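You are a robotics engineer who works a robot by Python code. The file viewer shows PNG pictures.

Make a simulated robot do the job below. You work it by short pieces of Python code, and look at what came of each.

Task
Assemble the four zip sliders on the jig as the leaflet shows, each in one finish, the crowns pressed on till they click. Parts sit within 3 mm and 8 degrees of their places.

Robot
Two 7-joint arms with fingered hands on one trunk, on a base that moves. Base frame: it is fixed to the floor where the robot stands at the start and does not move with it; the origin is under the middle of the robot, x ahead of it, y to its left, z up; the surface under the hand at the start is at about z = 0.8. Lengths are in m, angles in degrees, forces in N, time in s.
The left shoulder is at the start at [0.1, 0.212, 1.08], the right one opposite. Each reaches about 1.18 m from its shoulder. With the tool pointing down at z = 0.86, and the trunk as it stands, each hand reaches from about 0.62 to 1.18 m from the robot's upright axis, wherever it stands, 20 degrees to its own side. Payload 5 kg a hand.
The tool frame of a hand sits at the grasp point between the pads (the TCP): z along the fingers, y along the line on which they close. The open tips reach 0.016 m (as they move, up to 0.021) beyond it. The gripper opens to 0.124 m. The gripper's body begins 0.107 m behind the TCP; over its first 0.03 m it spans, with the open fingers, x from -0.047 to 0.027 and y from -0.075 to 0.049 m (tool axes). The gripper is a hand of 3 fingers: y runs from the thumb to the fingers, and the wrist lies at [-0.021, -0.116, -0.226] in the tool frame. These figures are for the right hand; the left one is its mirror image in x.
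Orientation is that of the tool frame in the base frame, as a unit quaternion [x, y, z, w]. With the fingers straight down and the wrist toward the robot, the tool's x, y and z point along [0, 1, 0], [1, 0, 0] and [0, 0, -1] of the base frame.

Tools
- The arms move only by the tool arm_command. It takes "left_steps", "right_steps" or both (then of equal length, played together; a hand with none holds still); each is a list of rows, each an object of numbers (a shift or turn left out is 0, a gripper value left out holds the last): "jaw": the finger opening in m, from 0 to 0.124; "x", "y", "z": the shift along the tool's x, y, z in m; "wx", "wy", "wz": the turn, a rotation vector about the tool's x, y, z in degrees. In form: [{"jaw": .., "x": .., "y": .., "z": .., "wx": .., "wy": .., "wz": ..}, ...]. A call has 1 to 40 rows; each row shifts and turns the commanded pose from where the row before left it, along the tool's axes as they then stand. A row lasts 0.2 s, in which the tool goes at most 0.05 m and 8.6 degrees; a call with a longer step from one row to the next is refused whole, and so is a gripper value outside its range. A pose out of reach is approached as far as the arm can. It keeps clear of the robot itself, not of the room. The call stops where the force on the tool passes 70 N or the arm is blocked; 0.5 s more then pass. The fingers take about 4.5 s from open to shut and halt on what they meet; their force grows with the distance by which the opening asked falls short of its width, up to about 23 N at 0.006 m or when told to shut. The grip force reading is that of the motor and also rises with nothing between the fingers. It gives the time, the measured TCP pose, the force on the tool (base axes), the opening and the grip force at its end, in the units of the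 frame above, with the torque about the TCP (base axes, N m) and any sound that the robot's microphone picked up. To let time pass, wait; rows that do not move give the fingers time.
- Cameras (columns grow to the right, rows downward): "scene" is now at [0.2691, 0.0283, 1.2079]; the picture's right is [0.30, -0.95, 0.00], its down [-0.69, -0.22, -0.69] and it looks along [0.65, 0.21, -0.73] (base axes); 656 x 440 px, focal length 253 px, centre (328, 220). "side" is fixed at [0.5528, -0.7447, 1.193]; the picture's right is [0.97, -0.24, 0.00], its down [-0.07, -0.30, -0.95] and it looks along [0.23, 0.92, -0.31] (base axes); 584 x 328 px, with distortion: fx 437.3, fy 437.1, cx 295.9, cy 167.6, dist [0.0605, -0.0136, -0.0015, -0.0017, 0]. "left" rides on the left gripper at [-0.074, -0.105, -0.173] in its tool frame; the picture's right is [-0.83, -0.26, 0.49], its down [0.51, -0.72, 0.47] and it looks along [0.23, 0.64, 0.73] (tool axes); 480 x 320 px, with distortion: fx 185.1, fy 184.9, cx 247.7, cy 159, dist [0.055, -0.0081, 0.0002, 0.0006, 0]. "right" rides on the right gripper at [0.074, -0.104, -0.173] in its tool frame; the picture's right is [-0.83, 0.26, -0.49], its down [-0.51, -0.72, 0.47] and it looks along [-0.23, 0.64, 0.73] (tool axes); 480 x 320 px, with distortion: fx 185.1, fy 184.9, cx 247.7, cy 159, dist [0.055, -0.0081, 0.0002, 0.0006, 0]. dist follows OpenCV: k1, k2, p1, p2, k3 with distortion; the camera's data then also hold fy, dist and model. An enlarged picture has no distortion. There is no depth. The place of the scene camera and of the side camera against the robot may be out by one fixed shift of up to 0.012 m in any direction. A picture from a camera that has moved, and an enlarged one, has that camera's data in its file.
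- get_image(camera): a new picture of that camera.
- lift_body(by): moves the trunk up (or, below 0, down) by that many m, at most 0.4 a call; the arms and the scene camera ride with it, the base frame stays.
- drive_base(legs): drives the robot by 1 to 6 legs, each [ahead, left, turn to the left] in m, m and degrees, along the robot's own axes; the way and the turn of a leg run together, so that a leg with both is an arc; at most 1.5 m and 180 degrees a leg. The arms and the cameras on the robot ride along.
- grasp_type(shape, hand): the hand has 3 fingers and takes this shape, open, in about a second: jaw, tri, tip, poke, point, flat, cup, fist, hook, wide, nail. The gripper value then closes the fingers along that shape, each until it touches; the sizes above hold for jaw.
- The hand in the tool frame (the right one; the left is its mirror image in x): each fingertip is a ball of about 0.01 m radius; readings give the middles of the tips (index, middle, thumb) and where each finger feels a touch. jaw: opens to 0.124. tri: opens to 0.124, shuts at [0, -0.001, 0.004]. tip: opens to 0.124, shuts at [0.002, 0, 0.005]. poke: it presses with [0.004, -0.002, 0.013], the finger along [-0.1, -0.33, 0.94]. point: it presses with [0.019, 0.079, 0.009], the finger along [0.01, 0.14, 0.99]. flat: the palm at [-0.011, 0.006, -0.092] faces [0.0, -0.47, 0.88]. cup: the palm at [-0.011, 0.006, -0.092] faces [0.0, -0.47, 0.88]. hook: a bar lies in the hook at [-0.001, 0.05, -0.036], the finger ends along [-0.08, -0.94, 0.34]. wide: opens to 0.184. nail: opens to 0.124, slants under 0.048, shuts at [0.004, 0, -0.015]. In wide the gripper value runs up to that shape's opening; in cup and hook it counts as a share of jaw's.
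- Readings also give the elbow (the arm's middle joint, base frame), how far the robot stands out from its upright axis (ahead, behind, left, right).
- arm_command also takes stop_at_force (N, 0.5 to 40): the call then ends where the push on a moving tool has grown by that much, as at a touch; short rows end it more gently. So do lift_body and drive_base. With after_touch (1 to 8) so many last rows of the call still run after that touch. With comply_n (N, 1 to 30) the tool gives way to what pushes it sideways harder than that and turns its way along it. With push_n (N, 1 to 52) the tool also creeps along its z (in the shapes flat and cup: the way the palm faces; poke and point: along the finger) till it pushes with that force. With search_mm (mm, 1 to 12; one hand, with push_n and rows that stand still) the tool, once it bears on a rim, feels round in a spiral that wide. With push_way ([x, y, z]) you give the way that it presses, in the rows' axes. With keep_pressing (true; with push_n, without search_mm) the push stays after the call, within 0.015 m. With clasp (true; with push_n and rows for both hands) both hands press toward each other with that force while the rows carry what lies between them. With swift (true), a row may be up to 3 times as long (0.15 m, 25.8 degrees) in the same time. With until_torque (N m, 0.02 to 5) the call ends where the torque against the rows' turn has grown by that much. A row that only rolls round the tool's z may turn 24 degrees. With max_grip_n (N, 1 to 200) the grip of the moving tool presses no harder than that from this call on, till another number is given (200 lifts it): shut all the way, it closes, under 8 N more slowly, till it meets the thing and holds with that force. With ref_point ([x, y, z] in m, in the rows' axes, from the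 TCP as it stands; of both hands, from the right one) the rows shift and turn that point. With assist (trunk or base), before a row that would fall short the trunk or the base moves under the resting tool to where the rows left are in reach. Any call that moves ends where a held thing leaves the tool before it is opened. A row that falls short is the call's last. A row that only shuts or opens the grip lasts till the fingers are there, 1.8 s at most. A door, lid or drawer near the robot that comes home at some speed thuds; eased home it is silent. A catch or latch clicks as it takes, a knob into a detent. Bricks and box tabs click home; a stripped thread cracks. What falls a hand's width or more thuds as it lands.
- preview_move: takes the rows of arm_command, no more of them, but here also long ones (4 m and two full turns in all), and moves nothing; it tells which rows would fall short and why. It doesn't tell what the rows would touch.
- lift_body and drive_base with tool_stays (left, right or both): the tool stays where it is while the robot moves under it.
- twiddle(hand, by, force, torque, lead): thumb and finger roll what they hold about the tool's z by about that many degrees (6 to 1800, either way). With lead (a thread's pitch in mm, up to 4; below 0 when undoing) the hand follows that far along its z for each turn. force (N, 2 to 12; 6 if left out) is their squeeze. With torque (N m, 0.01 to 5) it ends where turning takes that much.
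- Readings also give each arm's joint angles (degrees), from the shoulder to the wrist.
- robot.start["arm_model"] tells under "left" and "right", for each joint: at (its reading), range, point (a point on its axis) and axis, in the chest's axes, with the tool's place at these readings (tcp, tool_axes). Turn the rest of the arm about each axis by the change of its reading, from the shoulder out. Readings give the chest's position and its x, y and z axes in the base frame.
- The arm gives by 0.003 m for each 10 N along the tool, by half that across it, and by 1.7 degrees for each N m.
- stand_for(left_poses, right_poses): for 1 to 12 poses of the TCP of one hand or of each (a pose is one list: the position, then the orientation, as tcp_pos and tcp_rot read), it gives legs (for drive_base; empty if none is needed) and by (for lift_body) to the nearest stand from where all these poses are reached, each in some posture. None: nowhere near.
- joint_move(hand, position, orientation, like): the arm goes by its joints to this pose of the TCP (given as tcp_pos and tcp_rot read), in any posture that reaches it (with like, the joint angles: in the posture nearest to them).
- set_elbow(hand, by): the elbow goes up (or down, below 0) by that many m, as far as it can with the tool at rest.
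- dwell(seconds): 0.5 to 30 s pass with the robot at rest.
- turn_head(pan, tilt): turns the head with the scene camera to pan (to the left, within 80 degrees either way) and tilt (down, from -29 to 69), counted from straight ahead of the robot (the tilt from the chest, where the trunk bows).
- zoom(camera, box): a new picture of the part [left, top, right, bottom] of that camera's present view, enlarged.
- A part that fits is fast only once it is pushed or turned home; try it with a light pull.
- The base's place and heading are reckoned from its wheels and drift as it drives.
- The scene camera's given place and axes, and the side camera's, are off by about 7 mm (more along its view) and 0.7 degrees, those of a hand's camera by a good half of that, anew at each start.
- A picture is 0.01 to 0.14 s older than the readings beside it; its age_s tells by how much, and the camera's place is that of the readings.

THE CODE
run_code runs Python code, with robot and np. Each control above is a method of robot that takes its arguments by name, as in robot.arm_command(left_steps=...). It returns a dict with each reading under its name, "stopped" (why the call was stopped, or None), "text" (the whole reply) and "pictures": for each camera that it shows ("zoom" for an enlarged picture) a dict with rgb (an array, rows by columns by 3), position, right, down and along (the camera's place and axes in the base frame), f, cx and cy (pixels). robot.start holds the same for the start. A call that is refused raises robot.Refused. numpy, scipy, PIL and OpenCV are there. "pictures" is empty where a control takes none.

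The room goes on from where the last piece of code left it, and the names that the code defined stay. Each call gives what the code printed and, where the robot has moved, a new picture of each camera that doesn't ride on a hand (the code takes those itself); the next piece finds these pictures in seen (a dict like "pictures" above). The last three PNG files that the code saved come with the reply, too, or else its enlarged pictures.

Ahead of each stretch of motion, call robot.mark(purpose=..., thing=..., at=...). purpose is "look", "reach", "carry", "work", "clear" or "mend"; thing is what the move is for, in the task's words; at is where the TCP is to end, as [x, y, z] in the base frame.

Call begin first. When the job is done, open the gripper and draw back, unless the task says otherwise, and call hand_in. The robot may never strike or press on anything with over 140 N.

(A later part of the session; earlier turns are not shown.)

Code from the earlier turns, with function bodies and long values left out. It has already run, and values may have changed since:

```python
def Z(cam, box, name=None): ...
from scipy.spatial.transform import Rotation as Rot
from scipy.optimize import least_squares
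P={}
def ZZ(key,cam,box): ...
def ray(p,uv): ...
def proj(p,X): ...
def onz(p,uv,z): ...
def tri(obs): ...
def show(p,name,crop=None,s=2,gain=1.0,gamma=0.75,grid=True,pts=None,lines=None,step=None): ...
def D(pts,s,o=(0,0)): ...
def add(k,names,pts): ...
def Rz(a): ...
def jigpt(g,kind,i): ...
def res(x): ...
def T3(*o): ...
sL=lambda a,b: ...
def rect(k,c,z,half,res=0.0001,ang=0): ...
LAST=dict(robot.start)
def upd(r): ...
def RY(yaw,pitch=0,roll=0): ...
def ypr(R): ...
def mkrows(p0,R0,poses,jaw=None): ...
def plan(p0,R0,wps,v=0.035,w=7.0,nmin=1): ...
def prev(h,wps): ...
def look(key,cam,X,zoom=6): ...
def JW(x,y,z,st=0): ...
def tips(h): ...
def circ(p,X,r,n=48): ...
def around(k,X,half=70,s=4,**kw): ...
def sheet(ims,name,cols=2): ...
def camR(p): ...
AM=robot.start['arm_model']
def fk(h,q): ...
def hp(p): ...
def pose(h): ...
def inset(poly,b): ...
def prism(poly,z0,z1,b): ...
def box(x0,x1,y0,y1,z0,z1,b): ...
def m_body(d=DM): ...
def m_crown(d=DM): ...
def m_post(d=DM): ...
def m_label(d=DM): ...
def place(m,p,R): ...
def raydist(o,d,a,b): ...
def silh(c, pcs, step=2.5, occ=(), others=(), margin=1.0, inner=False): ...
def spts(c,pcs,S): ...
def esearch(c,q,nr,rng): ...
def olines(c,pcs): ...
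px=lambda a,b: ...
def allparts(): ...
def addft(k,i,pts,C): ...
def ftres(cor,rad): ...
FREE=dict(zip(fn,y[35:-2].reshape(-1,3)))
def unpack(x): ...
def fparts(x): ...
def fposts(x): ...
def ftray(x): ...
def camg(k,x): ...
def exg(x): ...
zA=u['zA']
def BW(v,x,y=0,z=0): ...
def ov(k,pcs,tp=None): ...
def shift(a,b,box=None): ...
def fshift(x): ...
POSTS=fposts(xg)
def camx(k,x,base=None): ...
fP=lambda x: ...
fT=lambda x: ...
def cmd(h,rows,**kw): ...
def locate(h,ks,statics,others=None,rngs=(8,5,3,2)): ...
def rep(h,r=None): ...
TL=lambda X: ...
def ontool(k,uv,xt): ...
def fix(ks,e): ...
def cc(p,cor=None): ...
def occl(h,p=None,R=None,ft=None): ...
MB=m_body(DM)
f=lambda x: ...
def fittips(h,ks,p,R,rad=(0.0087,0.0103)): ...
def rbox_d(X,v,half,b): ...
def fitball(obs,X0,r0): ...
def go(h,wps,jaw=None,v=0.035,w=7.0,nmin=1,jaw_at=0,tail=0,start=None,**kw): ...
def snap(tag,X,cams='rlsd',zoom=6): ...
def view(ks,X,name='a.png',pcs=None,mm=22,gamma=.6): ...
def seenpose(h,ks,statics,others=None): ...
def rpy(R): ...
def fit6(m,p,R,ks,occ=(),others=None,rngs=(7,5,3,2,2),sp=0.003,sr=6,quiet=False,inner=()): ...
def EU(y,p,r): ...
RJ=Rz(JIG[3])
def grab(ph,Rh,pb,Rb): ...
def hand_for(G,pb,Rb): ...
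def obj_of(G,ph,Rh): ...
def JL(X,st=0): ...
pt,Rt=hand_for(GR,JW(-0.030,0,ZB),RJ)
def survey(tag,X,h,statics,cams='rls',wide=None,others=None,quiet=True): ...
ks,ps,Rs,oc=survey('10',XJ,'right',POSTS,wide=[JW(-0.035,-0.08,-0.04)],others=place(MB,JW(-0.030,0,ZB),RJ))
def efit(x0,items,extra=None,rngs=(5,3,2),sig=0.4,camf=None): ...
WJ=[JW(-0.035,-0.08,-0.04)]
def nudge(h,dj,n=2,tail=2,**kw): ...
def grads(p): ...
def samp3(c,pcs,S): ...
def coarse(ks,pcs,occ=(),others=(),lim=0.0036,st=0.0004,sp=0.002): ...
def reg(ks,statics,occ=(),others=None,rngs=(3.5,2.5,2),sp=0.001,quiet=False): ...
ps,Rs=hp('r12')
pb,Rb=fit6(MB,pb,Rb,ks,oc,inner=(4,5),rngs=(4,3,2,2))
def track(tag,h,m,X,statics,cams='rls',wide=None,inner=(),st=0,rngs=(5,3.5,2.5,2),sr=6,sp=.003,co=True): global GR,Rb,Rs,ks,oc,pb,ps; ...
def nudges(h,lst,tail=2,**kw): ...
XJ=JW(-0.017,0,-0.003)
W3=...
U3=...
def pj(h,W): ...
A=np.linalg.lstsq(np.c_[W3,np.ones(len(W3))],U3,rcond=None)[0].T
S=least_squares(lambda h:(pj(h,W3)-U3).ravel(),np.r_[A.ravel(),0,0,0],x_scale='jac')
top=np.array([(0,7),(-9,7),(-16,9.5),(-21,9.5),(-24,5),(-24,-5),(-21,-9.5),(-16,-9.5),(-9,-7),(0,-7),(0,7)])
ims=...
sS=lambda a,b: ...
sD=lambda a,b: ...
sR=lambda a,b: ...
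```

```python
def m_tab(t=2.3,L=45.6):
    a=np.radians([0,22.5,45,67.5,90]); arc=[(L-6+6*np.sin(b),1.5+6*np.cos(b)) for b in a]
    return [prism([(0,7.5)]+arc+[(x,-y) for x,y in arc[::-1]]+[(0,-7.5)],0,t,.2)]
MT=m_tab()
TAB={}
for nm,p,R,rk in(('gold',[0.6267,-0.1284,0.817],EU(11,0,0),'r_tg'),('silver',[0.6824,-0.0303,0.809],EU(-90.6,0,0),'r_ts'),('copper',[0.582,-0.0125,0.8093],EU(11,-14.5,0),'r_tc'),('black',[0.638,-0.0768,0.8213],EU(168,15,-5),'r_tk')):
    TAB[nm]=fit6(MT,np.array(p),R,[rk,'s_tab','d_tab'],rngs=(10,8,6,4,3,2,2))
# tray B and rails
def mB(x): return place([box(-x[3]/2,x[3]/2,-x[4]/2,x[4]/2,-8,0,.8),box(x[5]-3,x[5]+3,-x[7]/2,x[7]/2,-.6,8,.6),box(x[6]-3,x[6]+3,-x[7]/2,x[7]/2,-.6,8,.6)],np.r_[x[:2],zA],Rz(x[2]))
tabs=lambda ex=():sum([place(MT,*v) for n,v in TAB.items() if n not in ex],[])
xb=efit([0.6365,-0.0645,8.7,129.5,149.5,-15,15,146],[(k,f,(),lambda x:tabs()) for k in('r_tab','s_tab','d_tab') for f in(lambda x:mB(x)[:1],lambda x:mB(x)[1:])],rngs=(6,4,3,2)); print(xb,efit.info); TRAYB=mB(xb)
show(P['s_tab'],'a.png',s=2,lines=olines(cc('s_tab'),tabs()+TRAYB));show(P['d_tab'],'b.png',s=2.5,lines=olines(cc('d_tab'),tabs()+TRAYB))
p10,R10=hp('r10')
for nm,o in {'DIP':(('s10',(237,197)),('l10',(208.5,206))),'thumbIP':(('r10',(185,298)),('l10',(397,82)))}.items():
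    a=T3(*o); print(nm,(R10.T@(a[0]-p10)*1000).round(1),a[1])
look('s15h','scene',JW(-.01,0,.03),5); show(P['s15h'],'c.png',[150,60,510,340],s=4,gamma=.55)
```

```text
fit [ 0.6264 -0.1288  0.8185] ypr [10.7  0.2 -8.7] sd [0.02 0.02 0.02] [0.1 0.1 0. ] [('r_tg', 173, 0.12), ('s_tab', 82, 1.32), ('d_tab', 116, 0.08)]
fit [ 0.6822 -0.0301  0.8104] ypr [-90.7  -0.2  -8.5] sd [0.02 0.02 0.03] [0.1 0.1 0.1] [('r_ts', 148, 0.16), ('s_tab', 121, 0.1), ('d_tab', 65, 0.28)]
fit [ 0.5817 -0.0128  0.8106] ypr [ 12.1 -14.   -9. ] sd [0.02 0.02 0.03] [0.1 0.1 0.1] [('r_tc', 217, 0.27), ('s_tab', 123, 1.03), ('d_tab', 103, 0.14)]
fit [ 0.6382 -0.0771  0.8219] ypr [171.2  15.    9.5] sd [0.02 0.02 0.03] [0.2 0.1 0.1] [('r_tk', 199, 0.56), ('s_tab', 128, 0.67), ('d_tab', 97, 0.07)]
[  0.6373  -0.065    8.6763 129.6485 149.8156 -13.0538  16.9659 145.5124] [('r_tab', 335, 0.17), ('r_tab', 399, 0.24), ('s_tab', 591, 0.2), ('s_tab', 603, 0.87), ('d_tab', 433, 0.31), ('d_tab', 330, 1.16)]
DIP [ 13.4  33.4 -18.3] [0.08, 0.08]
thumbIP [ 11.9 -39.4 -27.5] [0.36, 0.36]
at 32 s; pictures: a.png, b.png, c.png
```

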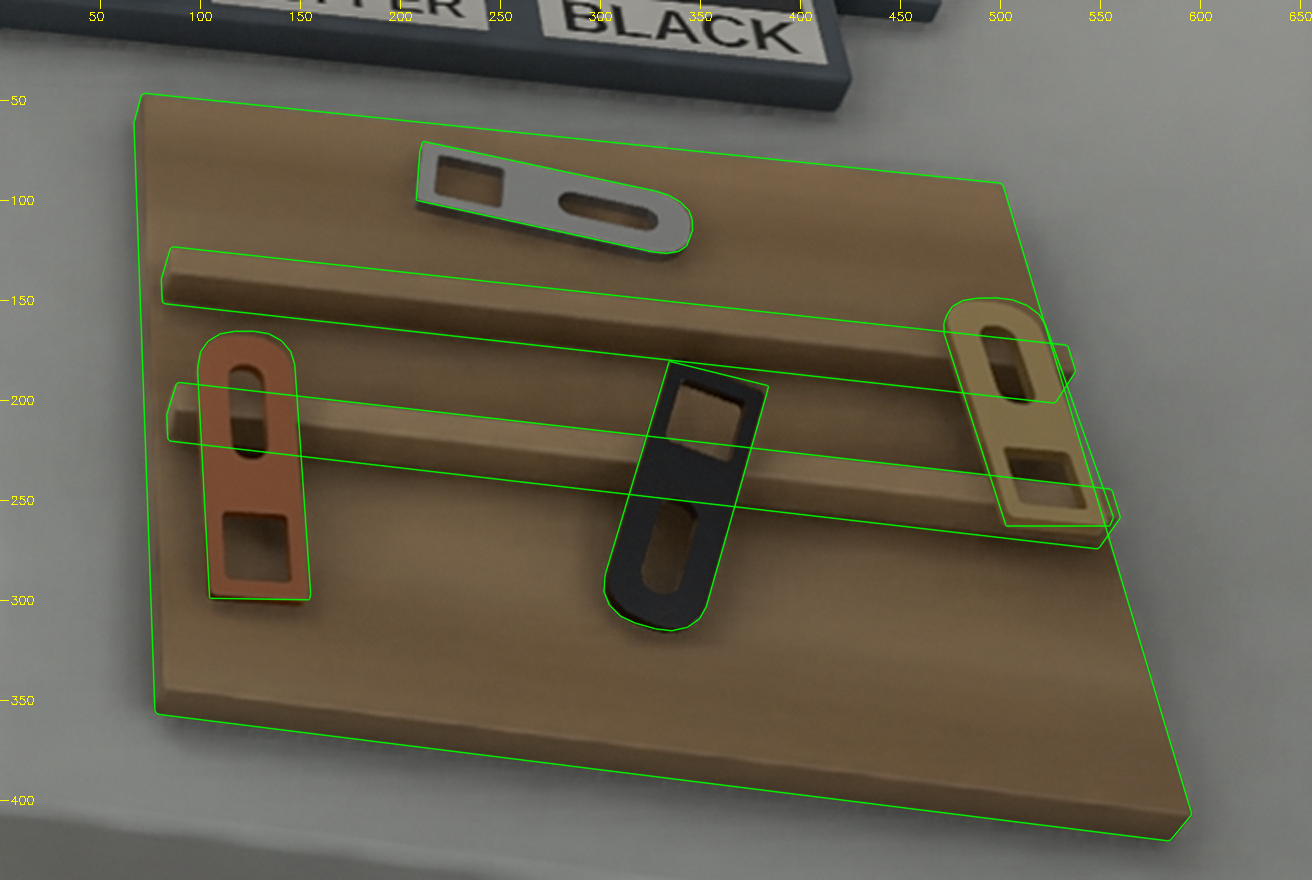

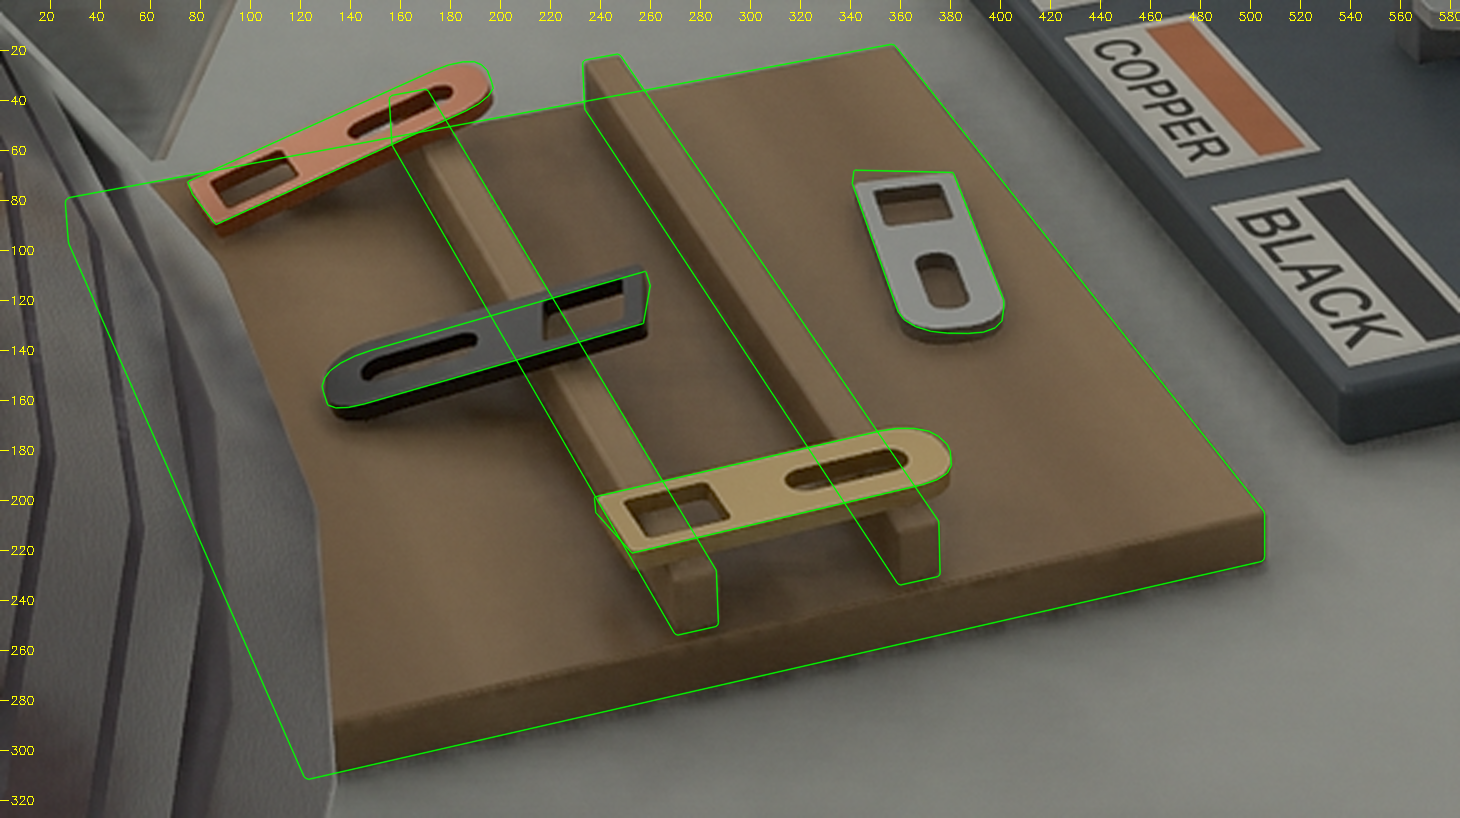

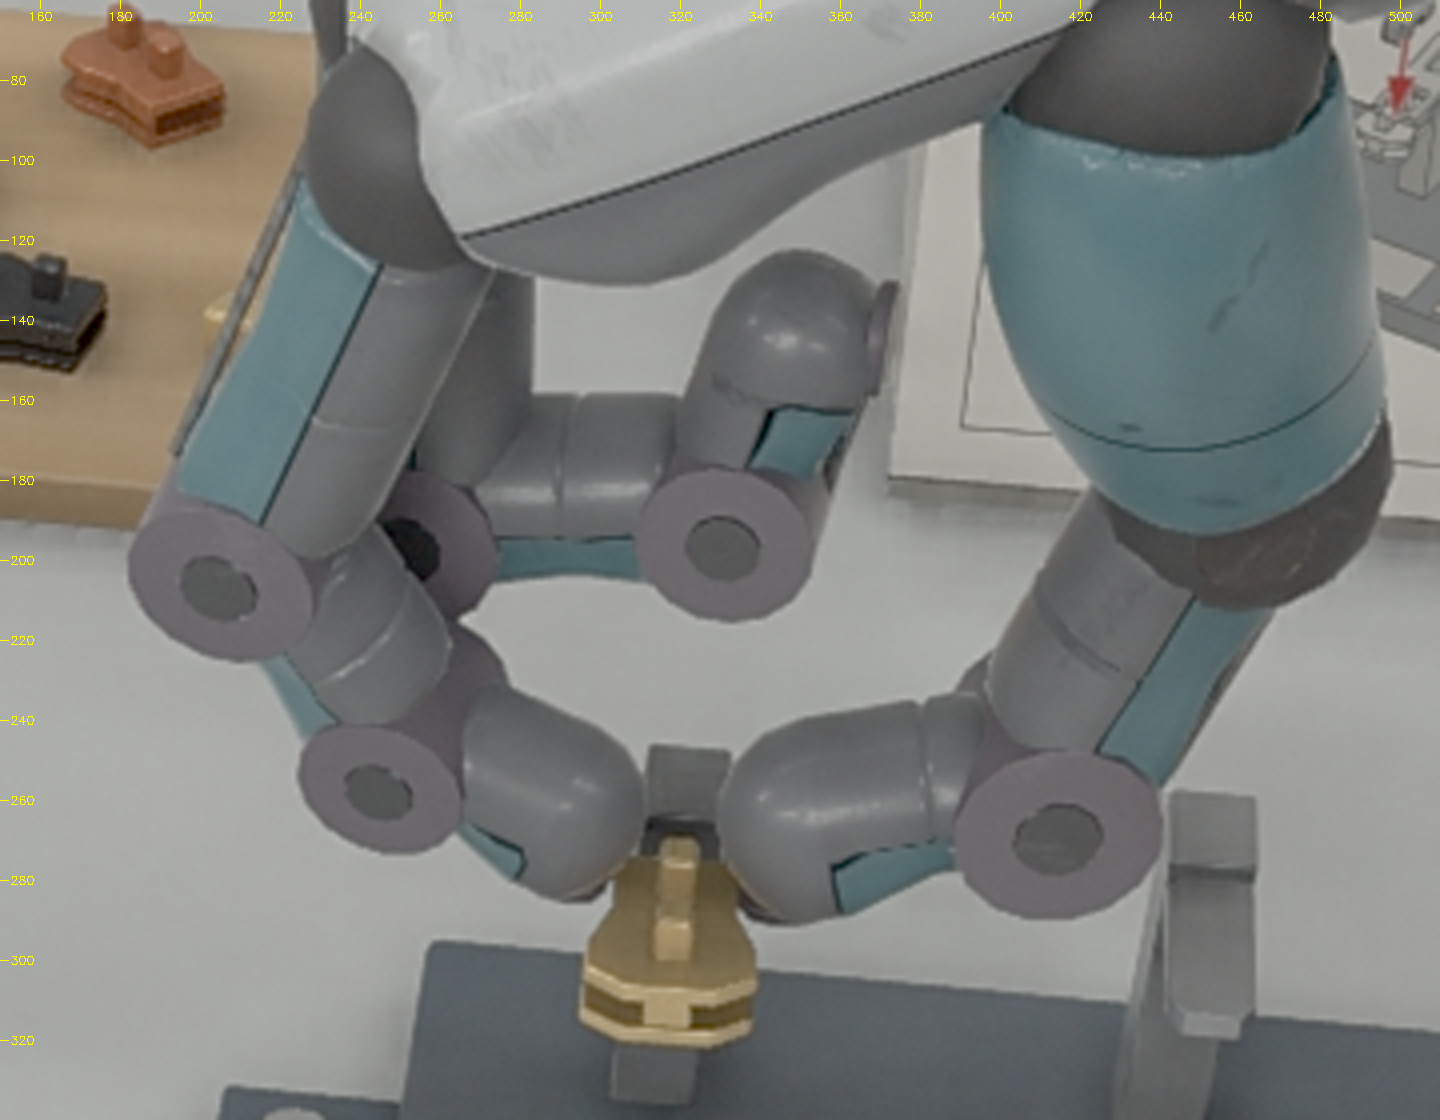

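```python
TT=2.2
def flat(poly,z): return prism(poly,z-.02,z,0.0)
a_=np.radians(np.linspace(0,90,5)); arc=[(39.5+6*np.sin(b),1.45+6*np.cos(b)) for b in a_]
s_=np.radians(np.linspace(-90,90,7))
MF=[flat([(0.05,7.45)]+arc+[(x,-y) for x,y in arc[::-1]]+[(0.05,-7.45)],TT),flat([(3,5),(14.3,5),(14.3,-5),(3,-5)],TT),flat([(37.5+2.9*np.cos(b),2.9*np.sin(b)) for b in s_]+[(26.5-2.9*np.cos(b),-2.9*np.sin(b)) for b in s_],TT)]
MT=m_tab(TT)
for nm,p,R,rk in(('gold',[0.6267,-0.1284,0.8171],EU(10.7,0,0),'r_tg'),('silver',[0.6824,-0.0303,0.8091],EU(-90.6,0,0),'r_ts'),('copper',[0.582,-0.0125,0.8094],EU(10,-14,0),'r_tc'),('black',[0.6384,-0.0768,0.8215],EU(170,15,4),'r_tk')):
    TAB[nm]=fit6(MF,np.array(p),R,[rk,'s_tab','d_tab'],rngs=(4,3,2,2),inner=(1,2))
def fingers(h,jaw):
    m=1 if h=='right' else -1; i=np.array([.004*m,jaw/2+.0105,-.0147]); t=np.array([.0025*m,-jaw/2-.010,-.017])
    return {'i1':(i,i+[.001*m,.017,-.0075],.0093),'i2':(i+[.001*m,.017,-.0075],i+[.005*m,.036,-.029],.010),'t1':(t,t+[-.001*m,-.023,-.0085],.011),'t2':(t+[-.001*m,-.023,-.0085],t+[0,-.04,-.04],.012),'m':(np.array([-.014*m,.003,-.04]),np.array([-.014*m,.035,-.04]),.011)}
def cloud(pcs):
    o=[]
    for V,b in pcs:
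        n=len(V)//2; E=[(i,(i+1)%n) for i in range(n)]; E+=[(a+n,c+n) for a,c in E]+[(i,i+n) for i in range(n)]
        for a,c in E:
            k=max(int(np.linalg.norm(V[a]-V[c])/.0007),2); X=np.linspace(V[a],V[c],k); o.append(np.c_[X,np.full(k,b)])
    return np.vstack(o)
def clear(h,p,R,jaw,objs):
    out={}
    for on,pcs in objs.items():
        C=cloud(pcs); X=(C[:,:3]-p)@R
        for fn_,(a,b,r) in fingers(h,jaw).items():
            t=np.clip((X-a)@(b-a)/((b-a)@(b-a)),0,1); d=(np.linalg.norm(X-a-t[:,None]*(b-a),axis=1)-C[:,3]).min()-r
            if d<.005: out[on+':'+fn_]=round(d*1000,1)
    return out
PM={'right':np.array([.0035,0.0,-.0155]),'left':np.array([-.0035,0.0,-.0155])}
def pinch(h,X,R): return X-R@PM[h]
pT,RT=TAB['gold']
for roll in(-4,-8,-12):
  for yaw in(96,99):
    for dy in(0,-.002):
        R=RY(yaw,0,roll); p=pinch('right',pT+RT@[.0215,dy,0]+[0,0,.003],R); i=p+R@fingers('right',.022)['i1'][0]; t=p+R@fingers('right',.022)['t1'][0]
        print(roll,yaw,dy,'pad heights',round((i[2]-zA)*1000,1),round((t[2]-zA)*1000,1),clear('right',p,R,.022,{'rails':TRAYB[1:],'black':place(MT,*TAB['black']),'self':place(MT,pT,RT)}))
```

```text
fit [ 0.6264 -0.1287  0.8174] ypr [10.6  0.  -0.1] sd [0.01 0.01 0.01] [0.1 0.  0. ] [('r_tg', 175, 0.32), ('s_tab', 120, 0.16), ('d_tab', 118, 0.14), ('r_tg', 119, 0.2), ('s_tab', 84, 0.15), ('d_tab', 73, 0.12)]
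fit [ 0.6824 -0.0301  0.8094] ypr [-90.6  -0.1   0.5] sd [0.01 0.01 0.02] [0.1 0.1 0. ] [('r_ts', 151, 0.21), ('s_tab', 123, 0.05), ('d_tab', 74, 0.18), ('r_ts', 107, 0.21), ('s_tab', 80, 0.15), ('d_tab', 51, 0.14)]
fit [ 0.5816 -0.0126  0.8095] ypr [ 12.2 -14.1  -0.5] sd [0.01 0.01 0.01] [0.1 0.1 0. ] [('r_tc', 218, 0.21), ('s_tab', 128, 0.22), ('d_tab', 107, 0.04), ('r_tc', 153, 0.33), ('s_tab', 87, 0.22), ('d_tab', 63, 0.13)]
fit [ 0.6382 -0.0767  0.8216] ypr [171.3  15.   -4.8] sd [0.01 0.01 0.01] [0.1 0.1 0. ] [('r_tk', 201, 0.18), ('s_tab', 131, 0.23), ('d_tab', 114, 0.04), ('r_tk', 134, 0.61), ('s_tab', 87, 0.39), ('d_tab', 70, 0.08)]
-4 96 0 pad heights 12.0 11.3 {'rails:i1': np.float64(3.1), 'rails:t1': np.float64(4.0), 'black:i1': np.float64(-0.1), 'black:i2': np.float64(-0.8), 'self:i1': np.float64(4.8), 'self:t1': np.float64(2.6)}
-4 96 -0.002 pad heights 12.0 11.3 {'rails:i1': np.float64(3.2), 'black:i1': np.float64(0.9), 'black:i2': np.float64(0.2), 'self:i1': np.float64(2.8), 'self:t1': np.float64(4.6)}
-4 99 0 pad heights 12.0 11.3 {'rails:i1': np.float64(2.1), 'rails:t1': np.float64(4.5), 'black:i1': np.float64(-1.0), 'black:i2': np.float64(-1.7), 'self:i1': np.float64(4.8), 'self:t1': np.float64(2.6)}
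-4 99 -0.002 pad heights 12.0 11.3 {'rails:i1': np.float64(2.1), 'black:i1': np.float64(0.1), 'black:i2': np.float64(-0.6), 'self:i1': np.float64(2.8), 'self:t1': np.float64(4.6)}
-8 96 0 pad heights 13.5 9.9 {'rails:i1': np.float64(3.7), 'rails:t1': np.float64(3.6), 'black:i1': np.float64(2.2), 'black:i2': np.float64(1.5), 'self:i1': np.float64(4.9), 'self:t1': np.float64(2.5)}
-8 96 -0.002 pad heights 13.5 9.9 {'rails:i1': np.float64(3.8), 'black:i1': np.float64(3.2), 'black:i2': np.float64(2.5), 'self:i1': np.float64(3.0), 'self:t1': np.float64(4.5)}
-8 99 0 pad heights 13.5 9.9 {'rails:i1': np.float64(2.7), 'rails:t1': np.float64(4.2), 'black:i1': np.float64(1.5), 'black:i2': np.float64(0.9), 'self:i1': np.float64(5.0), 'self:t1': np.float64(2.5)}
-8 99 -0.002 pad heights 13.5 9.9 {'rails:i1': np.float64(2.8), 'black:i1': np.float64(2.6), 'black:i2': np.float64(1.9), 'self:i1': np.float64(3.0), 'self:t1': np.float64(4.5)}
-12 96 0 pad heights 15.0 8.4 {'rails:i1': np.float64(4.4), 'rails:t1': np.float64(3.4), 'black:i1': np.float64(4.5), 'black:i2': np.float64(4.0), 'self:t1': np.float64(2.4)}
-12 96 -0.002 pad heights 15.0 8.4 {'rails:i1': np.float64(4.5), 'rails:t1': np.float64(4.8), 'black:i2': np.float64(4.9), 'self:i1': np.float64(3.3), 'self:t1': np.float64(4.4)}
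-12 99 0 pad heights 15.0 8.4 {'rails:i1': np.float64(3.5), 'rails:t1': np.float64(4.0), 'black:i1': np.float64(4.0), 'black:i2': np.float64(3.5), 'self:t1': np.float64(2.4)}
-12 99 -0.002 pad heights 15.0 8.4 {'rails:i1': np.float64(3.6), 'black:i2': np.float64(4.5), 'self:i1': np.float64(3.3), 'self:t1': np.float64(4.4)}
at 32 s; pictures: none, as the robot has not moved
```

```python
print(LAST['right_elbow'])
print('red stud',T3(('s0',(623,146)),('d0',(485,260))))
print('crate corner',onz(cc('s0'),(561,172),0.85),onz(cc('s0'),(634,258),0.85),onz(cc('s0'),(612,275),0.801),onz(cc('s0'),(549,186),0.801))
print('teal/brown studs',onz(cc('d0'),(425,274),0.90),onz(cc('d0'),(357,293),0.90))
Rg=RY(97,0,-5.5); pg=pinch('right',pT+RT@[.0212,-.0015,0]+[0,0,.003],Rg); print(pg,'wrist',pg+Rg@[-.021,-.116,-.226])
r=prev('right',[(ps+[0,0,.03],Rs),(pg+[0,0,.03],Rg),(pg,Rg)]); print({k:v for k,v in r.items() if k not in('text','pictures')})
```

```text
[0.5326, -0.364, 0.9407]
red stud (array([ 0.8665, -0.3755,  0.9413]), [0.36, 0.36])
crate corner [ 0.8953 -0.3315  0.85  ] [ 0.6582 -0.3746  0.85  ] [ 0.6558 -0.3767  0.801 ] [ 0.907  -0.3373  0.801 ]
teal/brown studs [ 0.8254 -0.3253  0.9   ] [ 0.7297 -0.3422  0.9   ]
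[ 0.6508 -0.1243  0.805 ] wrist [ 0.6883 -0.2579  1.0188]
every row is in reach
right fingertips at the last pose, as now bent (base frame): [[0.644, -0.115, 0.822], [0.665, -0.134, 0.871], [0.65, -0.142, 0.821]]
{'stopped': None, 'every row is in reach': '', 'right fingertips at the last pose, as now bent (base frame)': [[0.644, -0.115, 0.822], [0.665, -0.134, 0.871], [0.65, -0.142, 0.821]]}
at 32 s; pictures: scene, side
```

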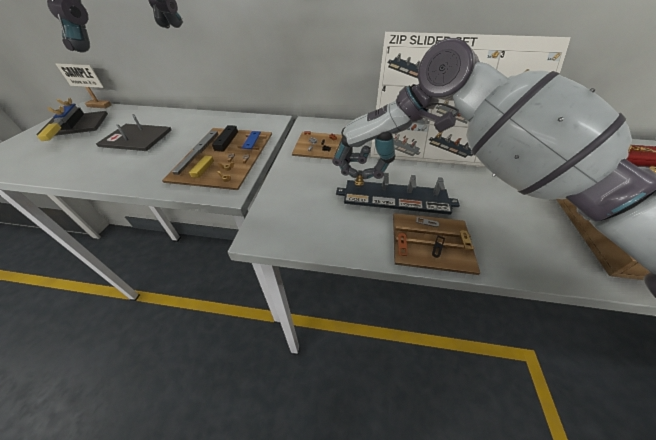

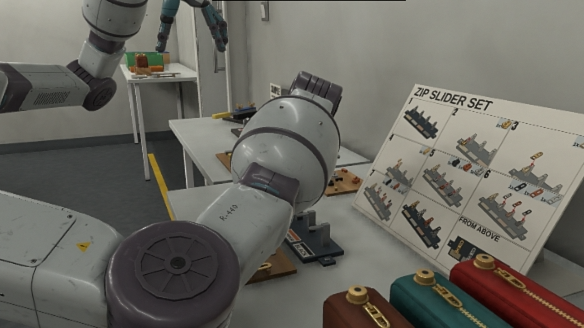

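```python
def fkall(h,q):
    m=AM[h]; R=np.eye(3); t=np.zeros(3); C=np.array(LAST['chest axes']).T; c=np.array(LAST['chest position']); pts=[];axs=[]
    for a,pt,ax,qq in zip(m['at'],m['point'],m['axis'],q):
        ax=np.array(ax)/np.linalg.norm(ax); pt=np.array(pt); pts.append(c+C@(R@pt+t)); axs.append(C@R@ax)
        Q=Rot.from_rotvec(ax*np.radians(qq-a)).as_matrix(); t=t+R@(pt-Q@pt); R=R@Q
    U,_,Vt=np.linalg.svd(C@R@np.array(m['tool_axes']).T)
    return c+C@(R@m['tcp']+t),U@Vt,np.array(pts),np.array(axs)
def simq(h,q,wps):
    q=np.array(q,float); p0,R0=fkall(h,q)[:2]; out=[]; lim=np.array(AM[h]['range'])
    for pt_,Rt_ in plan(p0,R0,wps,v=.015,w=4):
        for _ in range(4):
            p,R,pts,axs=fkall(h,q); J=np.r_[np.cross(axs,p-pts).T,axs.T*.3]; e=np.r_[pt_-p,Rot.from_matrix(Rt_@R.T).as_rotvec()*.3]
            q=np.clip(q+np.degrees(np.linalg.pinv(J)@e),lim[:,0],lim[:,1])
        out.append(q.copy())
    return out
q=simq('right',robot.start['right_joint angles'],[((0.82,0.09,0.99),RY(10)),((0.930,0.201,0.865),RY(17))])[-1]; print(q.round(1),fkall('right',q)[2][3],'was [0.5755,-0.2115,1.0162]')
q=simq('right',[115.0,4.5,-72.8,64.2,54.1,-67.2,30.8],[((0.89,0.195,0.875),RY(42)),(pt+[0.02,0.035,0.035],Rt),(pt,Rt)])[-1]; print(q.round(1),'was [104.9,24.7,-62.9,94.7,92.6,-72.6,-31.7]')
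q=simq('right',LAST['right_joint angles'],[(ps+[0,0,.03],Rs),(pg+[0,0,.03],Rg),(pg,Rg)])[-1]; print(q.round(1),fkall('right',q)[2])
pts=fkall('right',LAST['right_joint angles'])[2]; print(pts)
k='full_scene'; d=(pts[3]-pts[5])/np.linalg.norm(pts[3]-pts[5]); d4=(pts[4]-pts[5])/np.linalg.norm(pts[4]-pts[5])
show(P[k],'a.png',[330,0,656,300],s=4,lines=[circ(cc(k),pts[5]+d4*.11,.078),circ(cc(k),pts[5],.035),circ(cc(k),pts[6],.035)],pts=list(proj(cc(k),pts[4:])))
ZZ('d_pu','side',[310,225,494,328]); show(P['d_pu'],'b.png'); show(P['s0'],'c.png',[536,130,656,290],s=6)
```

```text
[110.2   1.1 -60.4  66.5  39.2 -79.3  37.8] [ 0.5649 -0.1889  0.9653] was [0.5755,-0.2115,1.0162]
[105.   25.1 -63.2  95.1  92.4 -72.1 -31.7] was [104.9,24.7,-62.9,94.7,92.6,-72.6,-31.7]
[ 93.1  50.9 -54.6 108.9 104.1 -74.7 -47.8] [[ 0.1    -0.127   1.0818]
 [ 0.1    -0.2107  1.0818]
 [ 0.1758 -0.322   1.0321]
 [ 0.383  -0.5633  0.9213]
 [ 0.4996 -0.4792  0.9454]
 [ 0.6886 -0.2575  1.0183]
 [ 0.6841 -0.2206  0.9778]]
[[ 0.1    -0.127   1.0818]
 [ 0.1    -0.2107  1.0818]
 [ 0.2248 -0.2651  1.0363]
 [ 0.5328 -0.3626  0.941 ]
 [ 0.6307 -0.2595  0.973 ]
 [ 0.7727 -0.0115  1.0653]
 [ 0.7702  0.0237  1.0231]]
at 32 s; pictures: a.png, b.png, c.png
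```

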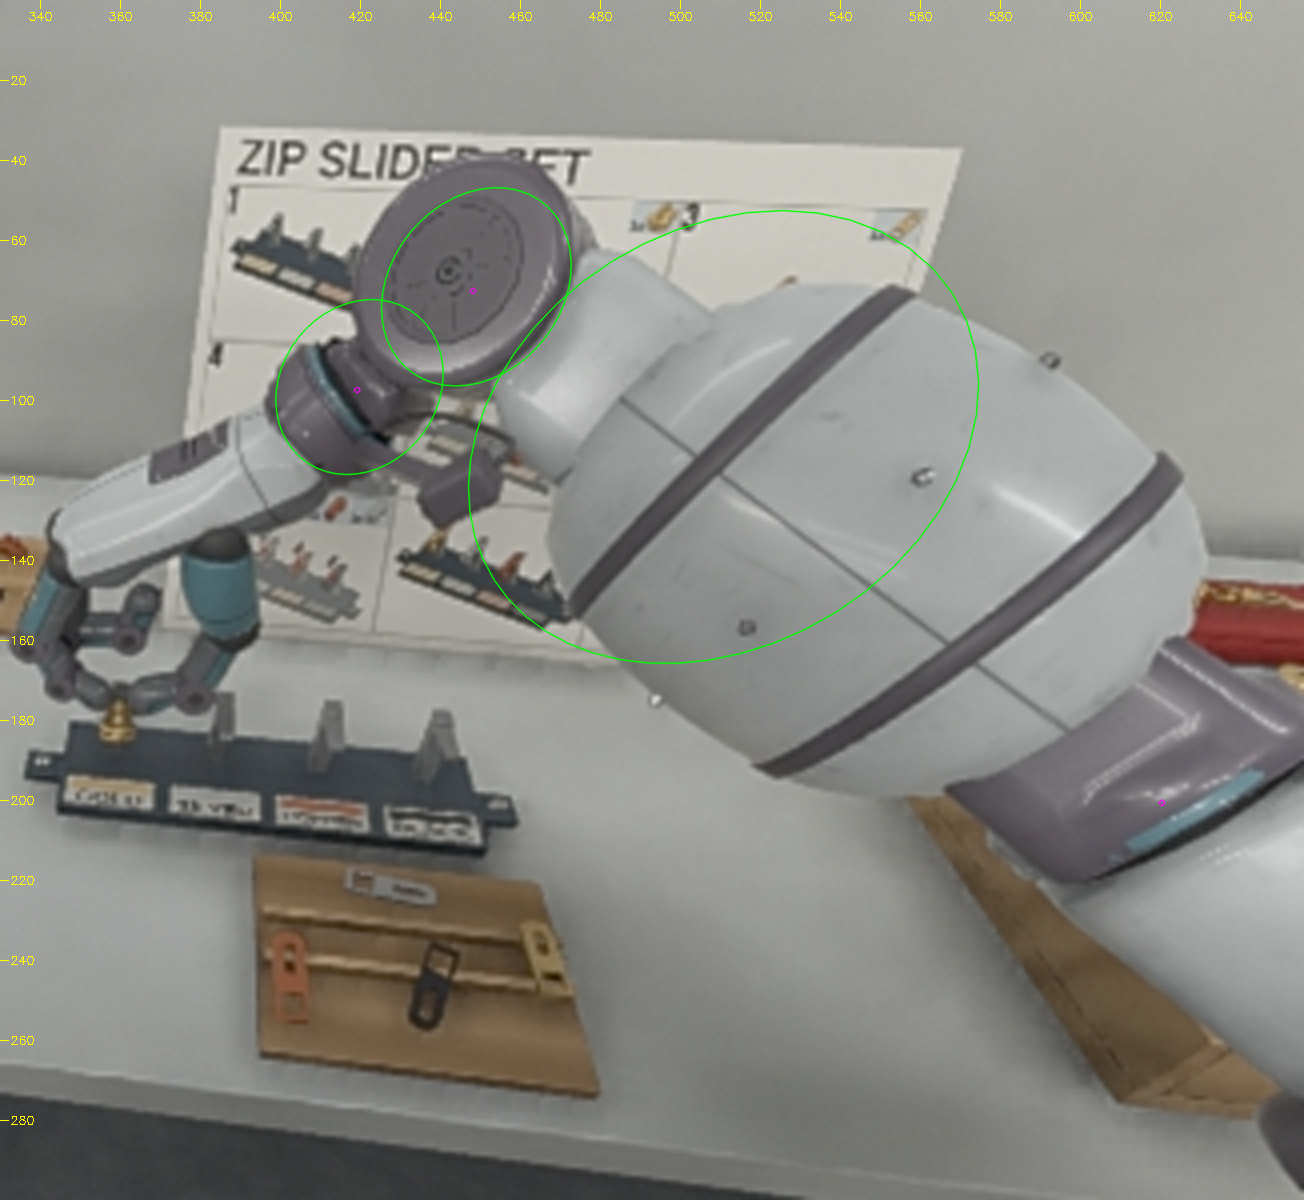

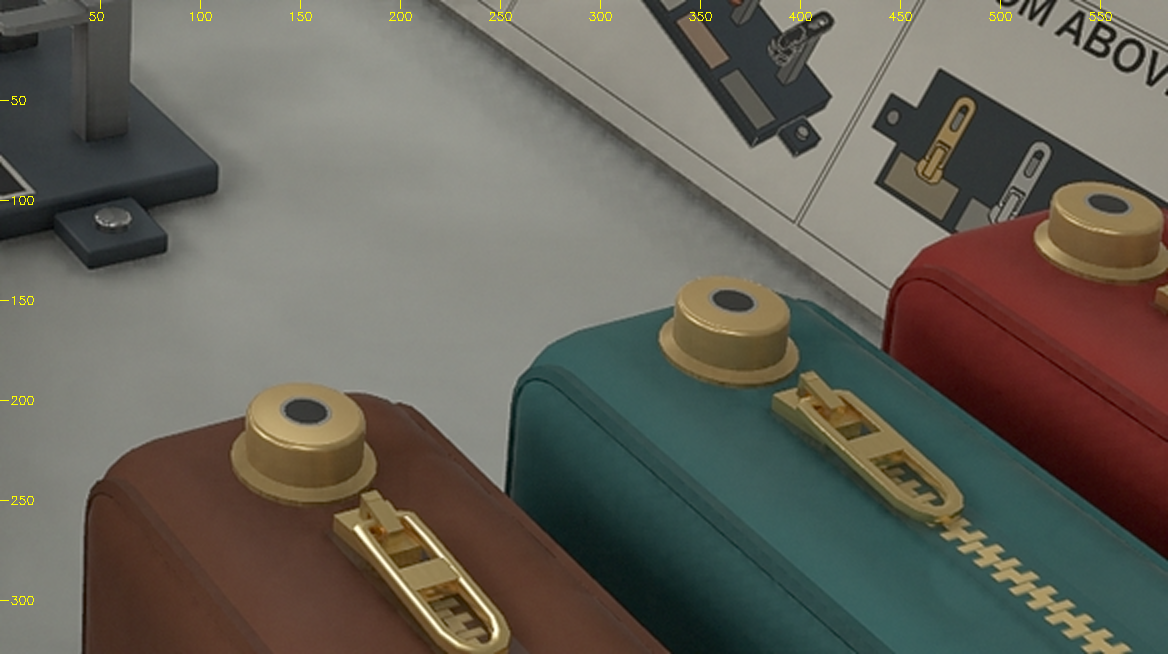

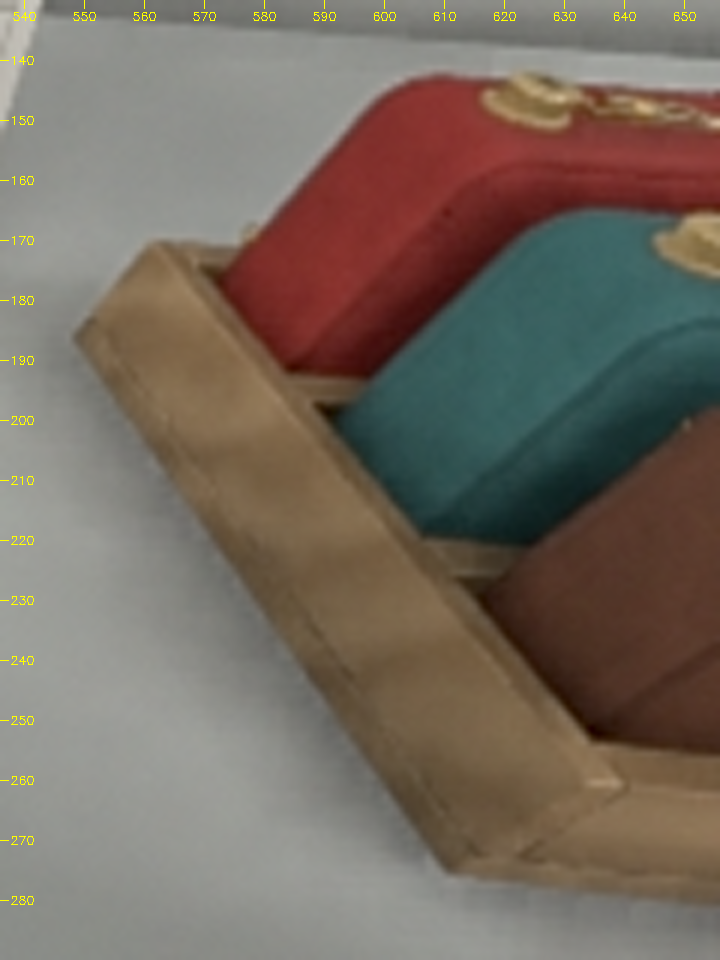

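```python
def A3(p): return [round(float(a),4) for a in p]
robot.mark(purpose='clear',thing='gold slider body',at=A3(ps+[0,0,.03]))
up=Rs.T@[0,0,1.]
rowv=lambda v,**k:dict(zip('xyz',map(float,v)),**k)
r=cmd('right',[{'jaw':0.022},rowv(up*.006),rowv(up*.012),rowv(up*.014)])
robot.mark(purpose='reach',thing='gold pull tab',at=A3(pg))
r=upd(robot.set_elbow(hand='right',by=0.17)); rep('right',r); print(LAST['right_elbow'])
r=go('right',[(pg+[0.02,0.05,.062],Rg),(pg+[0,0,.025],Rg)],v=.03)
print(LAST['right_elbow'])
XT=pT+RT@[.022,0,0]
ks,ps,Rs,oc=survey('16',XT,'right',TRAYB+tabs()+POSTS,cams='rd',wide=[np.array([.66,-.06,.81])])
view(ks,XT,pcs=tabs(),mm=40)
ks2=snap('16j',XJ,'lsd')
for k in ks2: reg([k],POSTS,(),place(MB,pb,Rb))
GB={}; GB['gold']=fit6(MB,pb,Rb,ks2,inner=(4,5),rngs=(4,3,2,2)); print(JL(GB['gold'][0]),rpy(RJ.T@GB['gold'][1])); view(ks2,XJ,'b.png',mm=30)
```

```text
right t 34.5 stop None p [0.7437 0.1112 0.8779] ypr [95.21 -0.77 -2.96] F [0.2, 0.2, 0.1] gap 0.0209 grip 0.1 
  tips [[0.0058, 0.0208, -0.0143], [-0.013, -0.0041, -0.0567], [0.002, -0.0226, -0.0158]] q [108.2, 21.9, -61.9, 90.0, 93.4, -76.3, -33.6]
right t 36.3 stop None p [0.7434 0.111  0.879 ] ypr [95.17 -0.77 -2.73] F [0.3, -0.3, -0.2] gap 0.021 grip 0.0 
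  tips [[0.0058, 0.0208, -0.0143], [-0.013, -0.0041, -0.0567], [0.002, -0.0226, -0.0158]] q [132.5, 26.1, -96.9, 89.8, 119.8, -53.1, -41.2]
[0.5454, -0.3893, 1.1272]
right t 38.7 stop None p [ 0.6493 -0.1229  0.8304] ypr [96.77  0.25 -5.5 ] F [0.7, 0.0, 0.2] gap 0.021 grip 0.1 
  tips [[0.0058, 0.0208, -0.0143], [-0.013, -0.0041, -0.0567], [0.002, -0.0226, -0.0158]] q [127.4, 55.9, -96.2, 109.3, 122.7, -56.3, -55.2]
[0.3959, -0.5898, 1.0833]
r reg [ 0.06 -1.39 -0.11] [(79, 0.09), (126, 0.15)]
d reg [-0.13 -0.39  0.25] [(356, 0.16), (332, 0.29)]
seen [ 0.6493 -0.1243  0.8303] [96.77  0.25 -5.5 ]
r16 crop origin 79 0 s 2.1875
d16 crop origin 143 16 s 2.380952380952381
reg [2.85 1.1  0.16] [('l16j', 529, 0.1)]
reg [-0.07 -0.21  0.07] [('s16j', 589, 0.08)]
reg [ 0.16  0.34 -0.53] [('d16j', 193, 0.9)]
fit [0.7395 0.1094 0.846 ] ypr [10.4 -0.6 -0.2] sd [0.04 0.02 0.04] [0.3 0.2 0.2] [('l16j', 97, 0.31), ('s16j', 77, 0.07), ('d16j', 39, 0.92), ('l16j', 24, 0.86), ('s16j', 27, 0.4), ('d16j', 12, 0.81)]
[-8.03  0.05 -7.66] [ 1.6609 -0.6455 -0.231 ]
l16j crop origin 174 87 s 4.666666666666667
s16j crop origin 247 140 s 4.375
d16j crop origin 209 77 s 4.216867469879518
at 39 s; pictures: scene, side, a.png, b.png
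```

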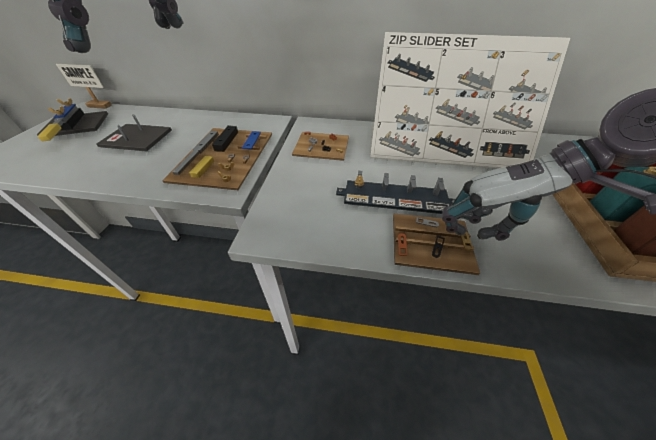

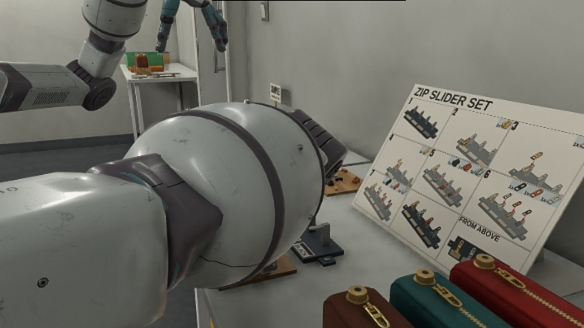

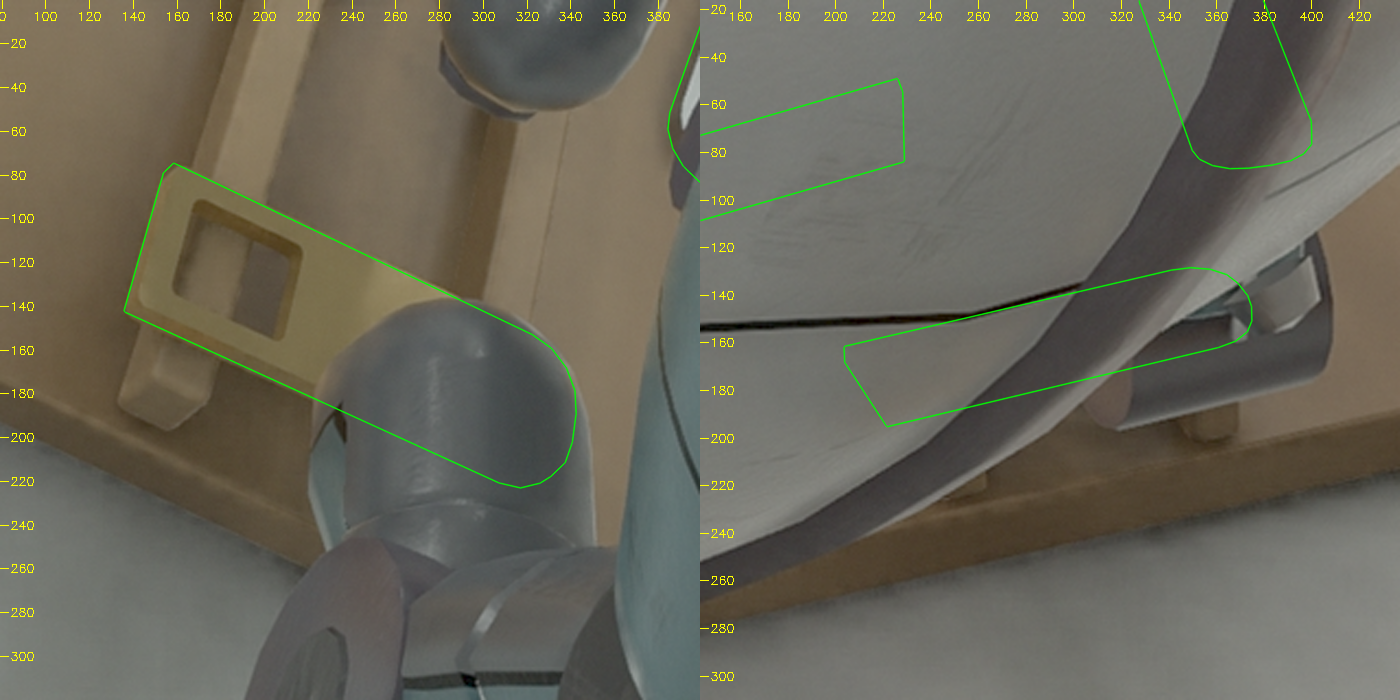

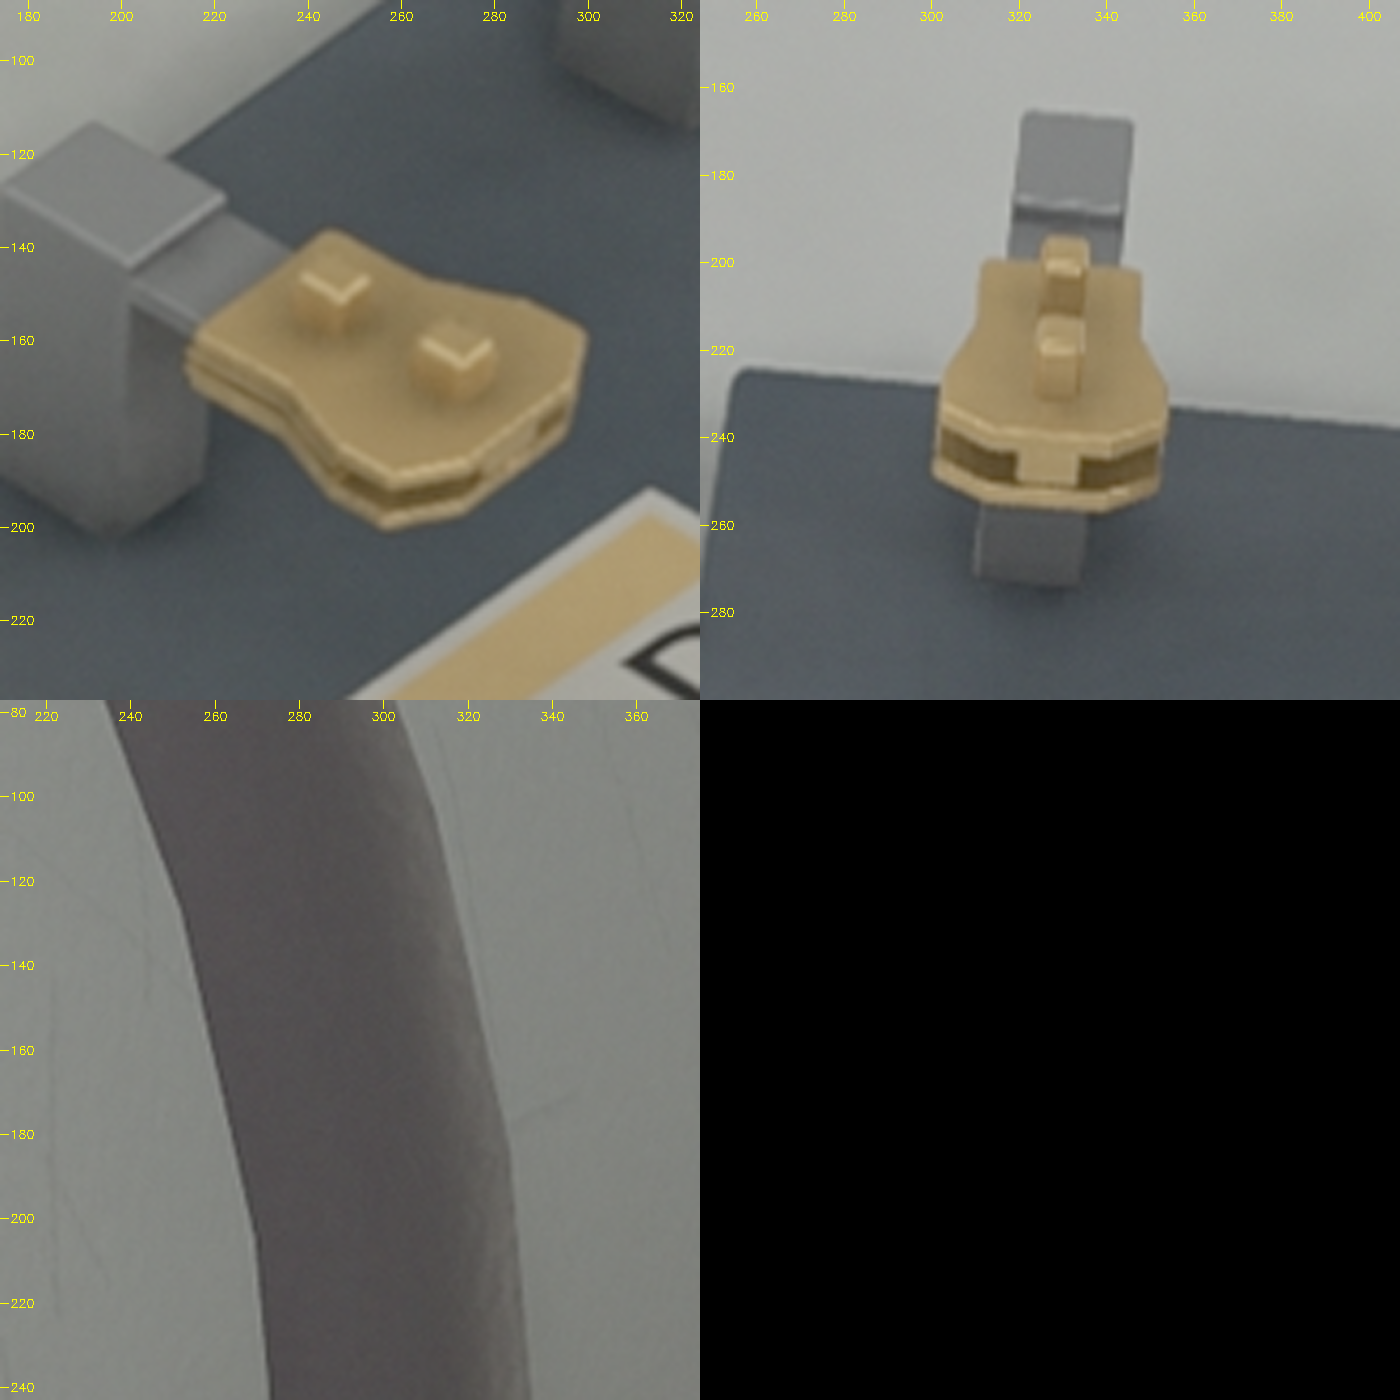

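```python
GB['gold']=fit6(MB,*GB['gold'],ks2[:2],inner=(4,5),rngs=(3,2,2)); print(JL(GB['gold'][0]),rpy(RJ.T@GB['gold'][1]))
r=go('right',[(pg,Rg)],v=.008,start=(ps,Rs),stop_at_force=4)
ks,ps,Rs,oc=survey('17',XT,'right',TRAYB+tabs()+POSTS,cams='rs',wide=[np.array([.62,-.08,.81])]); print(pg)
view(ks,XT,mm=36)
```

```text
fit [0.7394 0.1094 0.846 ] ypr [10.4 -0.6 -0.2] sd [0.04 0.02 0.04] [0.3 0.2 0.2] [('l16j', 97, 0.31), ('s16j', 77, 0.07), ('l16j', 24, 0.87), ('s16j', 27, 0.41)]
[-8.03  0.05 -7.65] [ 1.657  -0.6483 -0.2236]
right t 40.2 stop None p [ 0.6522 -0.1237  0.8041] ypr [97.23 -0.11 -5.55] F [-0.1, 0.4, -0.8] gap 0.021 grip 0.1 
  tips [[0.0058, 0.0208, -0.0143], [-0.013, -0.0041, -0.0567], [0.002, -0.0226, -0.0158]] q [126.0, 55.5, -97.5, 108.6, 122.2, -54.7, -57.5]
r reg [-0.27 -1.35 -0.08] [(62, 0.13), (184, 0.13)]
s reg [-0.16  0.09  0.22] [(428, 0.09), (551, 0.08)]
seen [ 0.6519 -0.125   0.804 ] [97.23 -0.11 -5.55]
[ 0.6508 -0.1243  0.805 ]
r17 crop origin 85 0 s 2.1875
s17 crop origin 214 108 s 3.1531531531531534
at 40 s; pictures: scene, side, a.png
```

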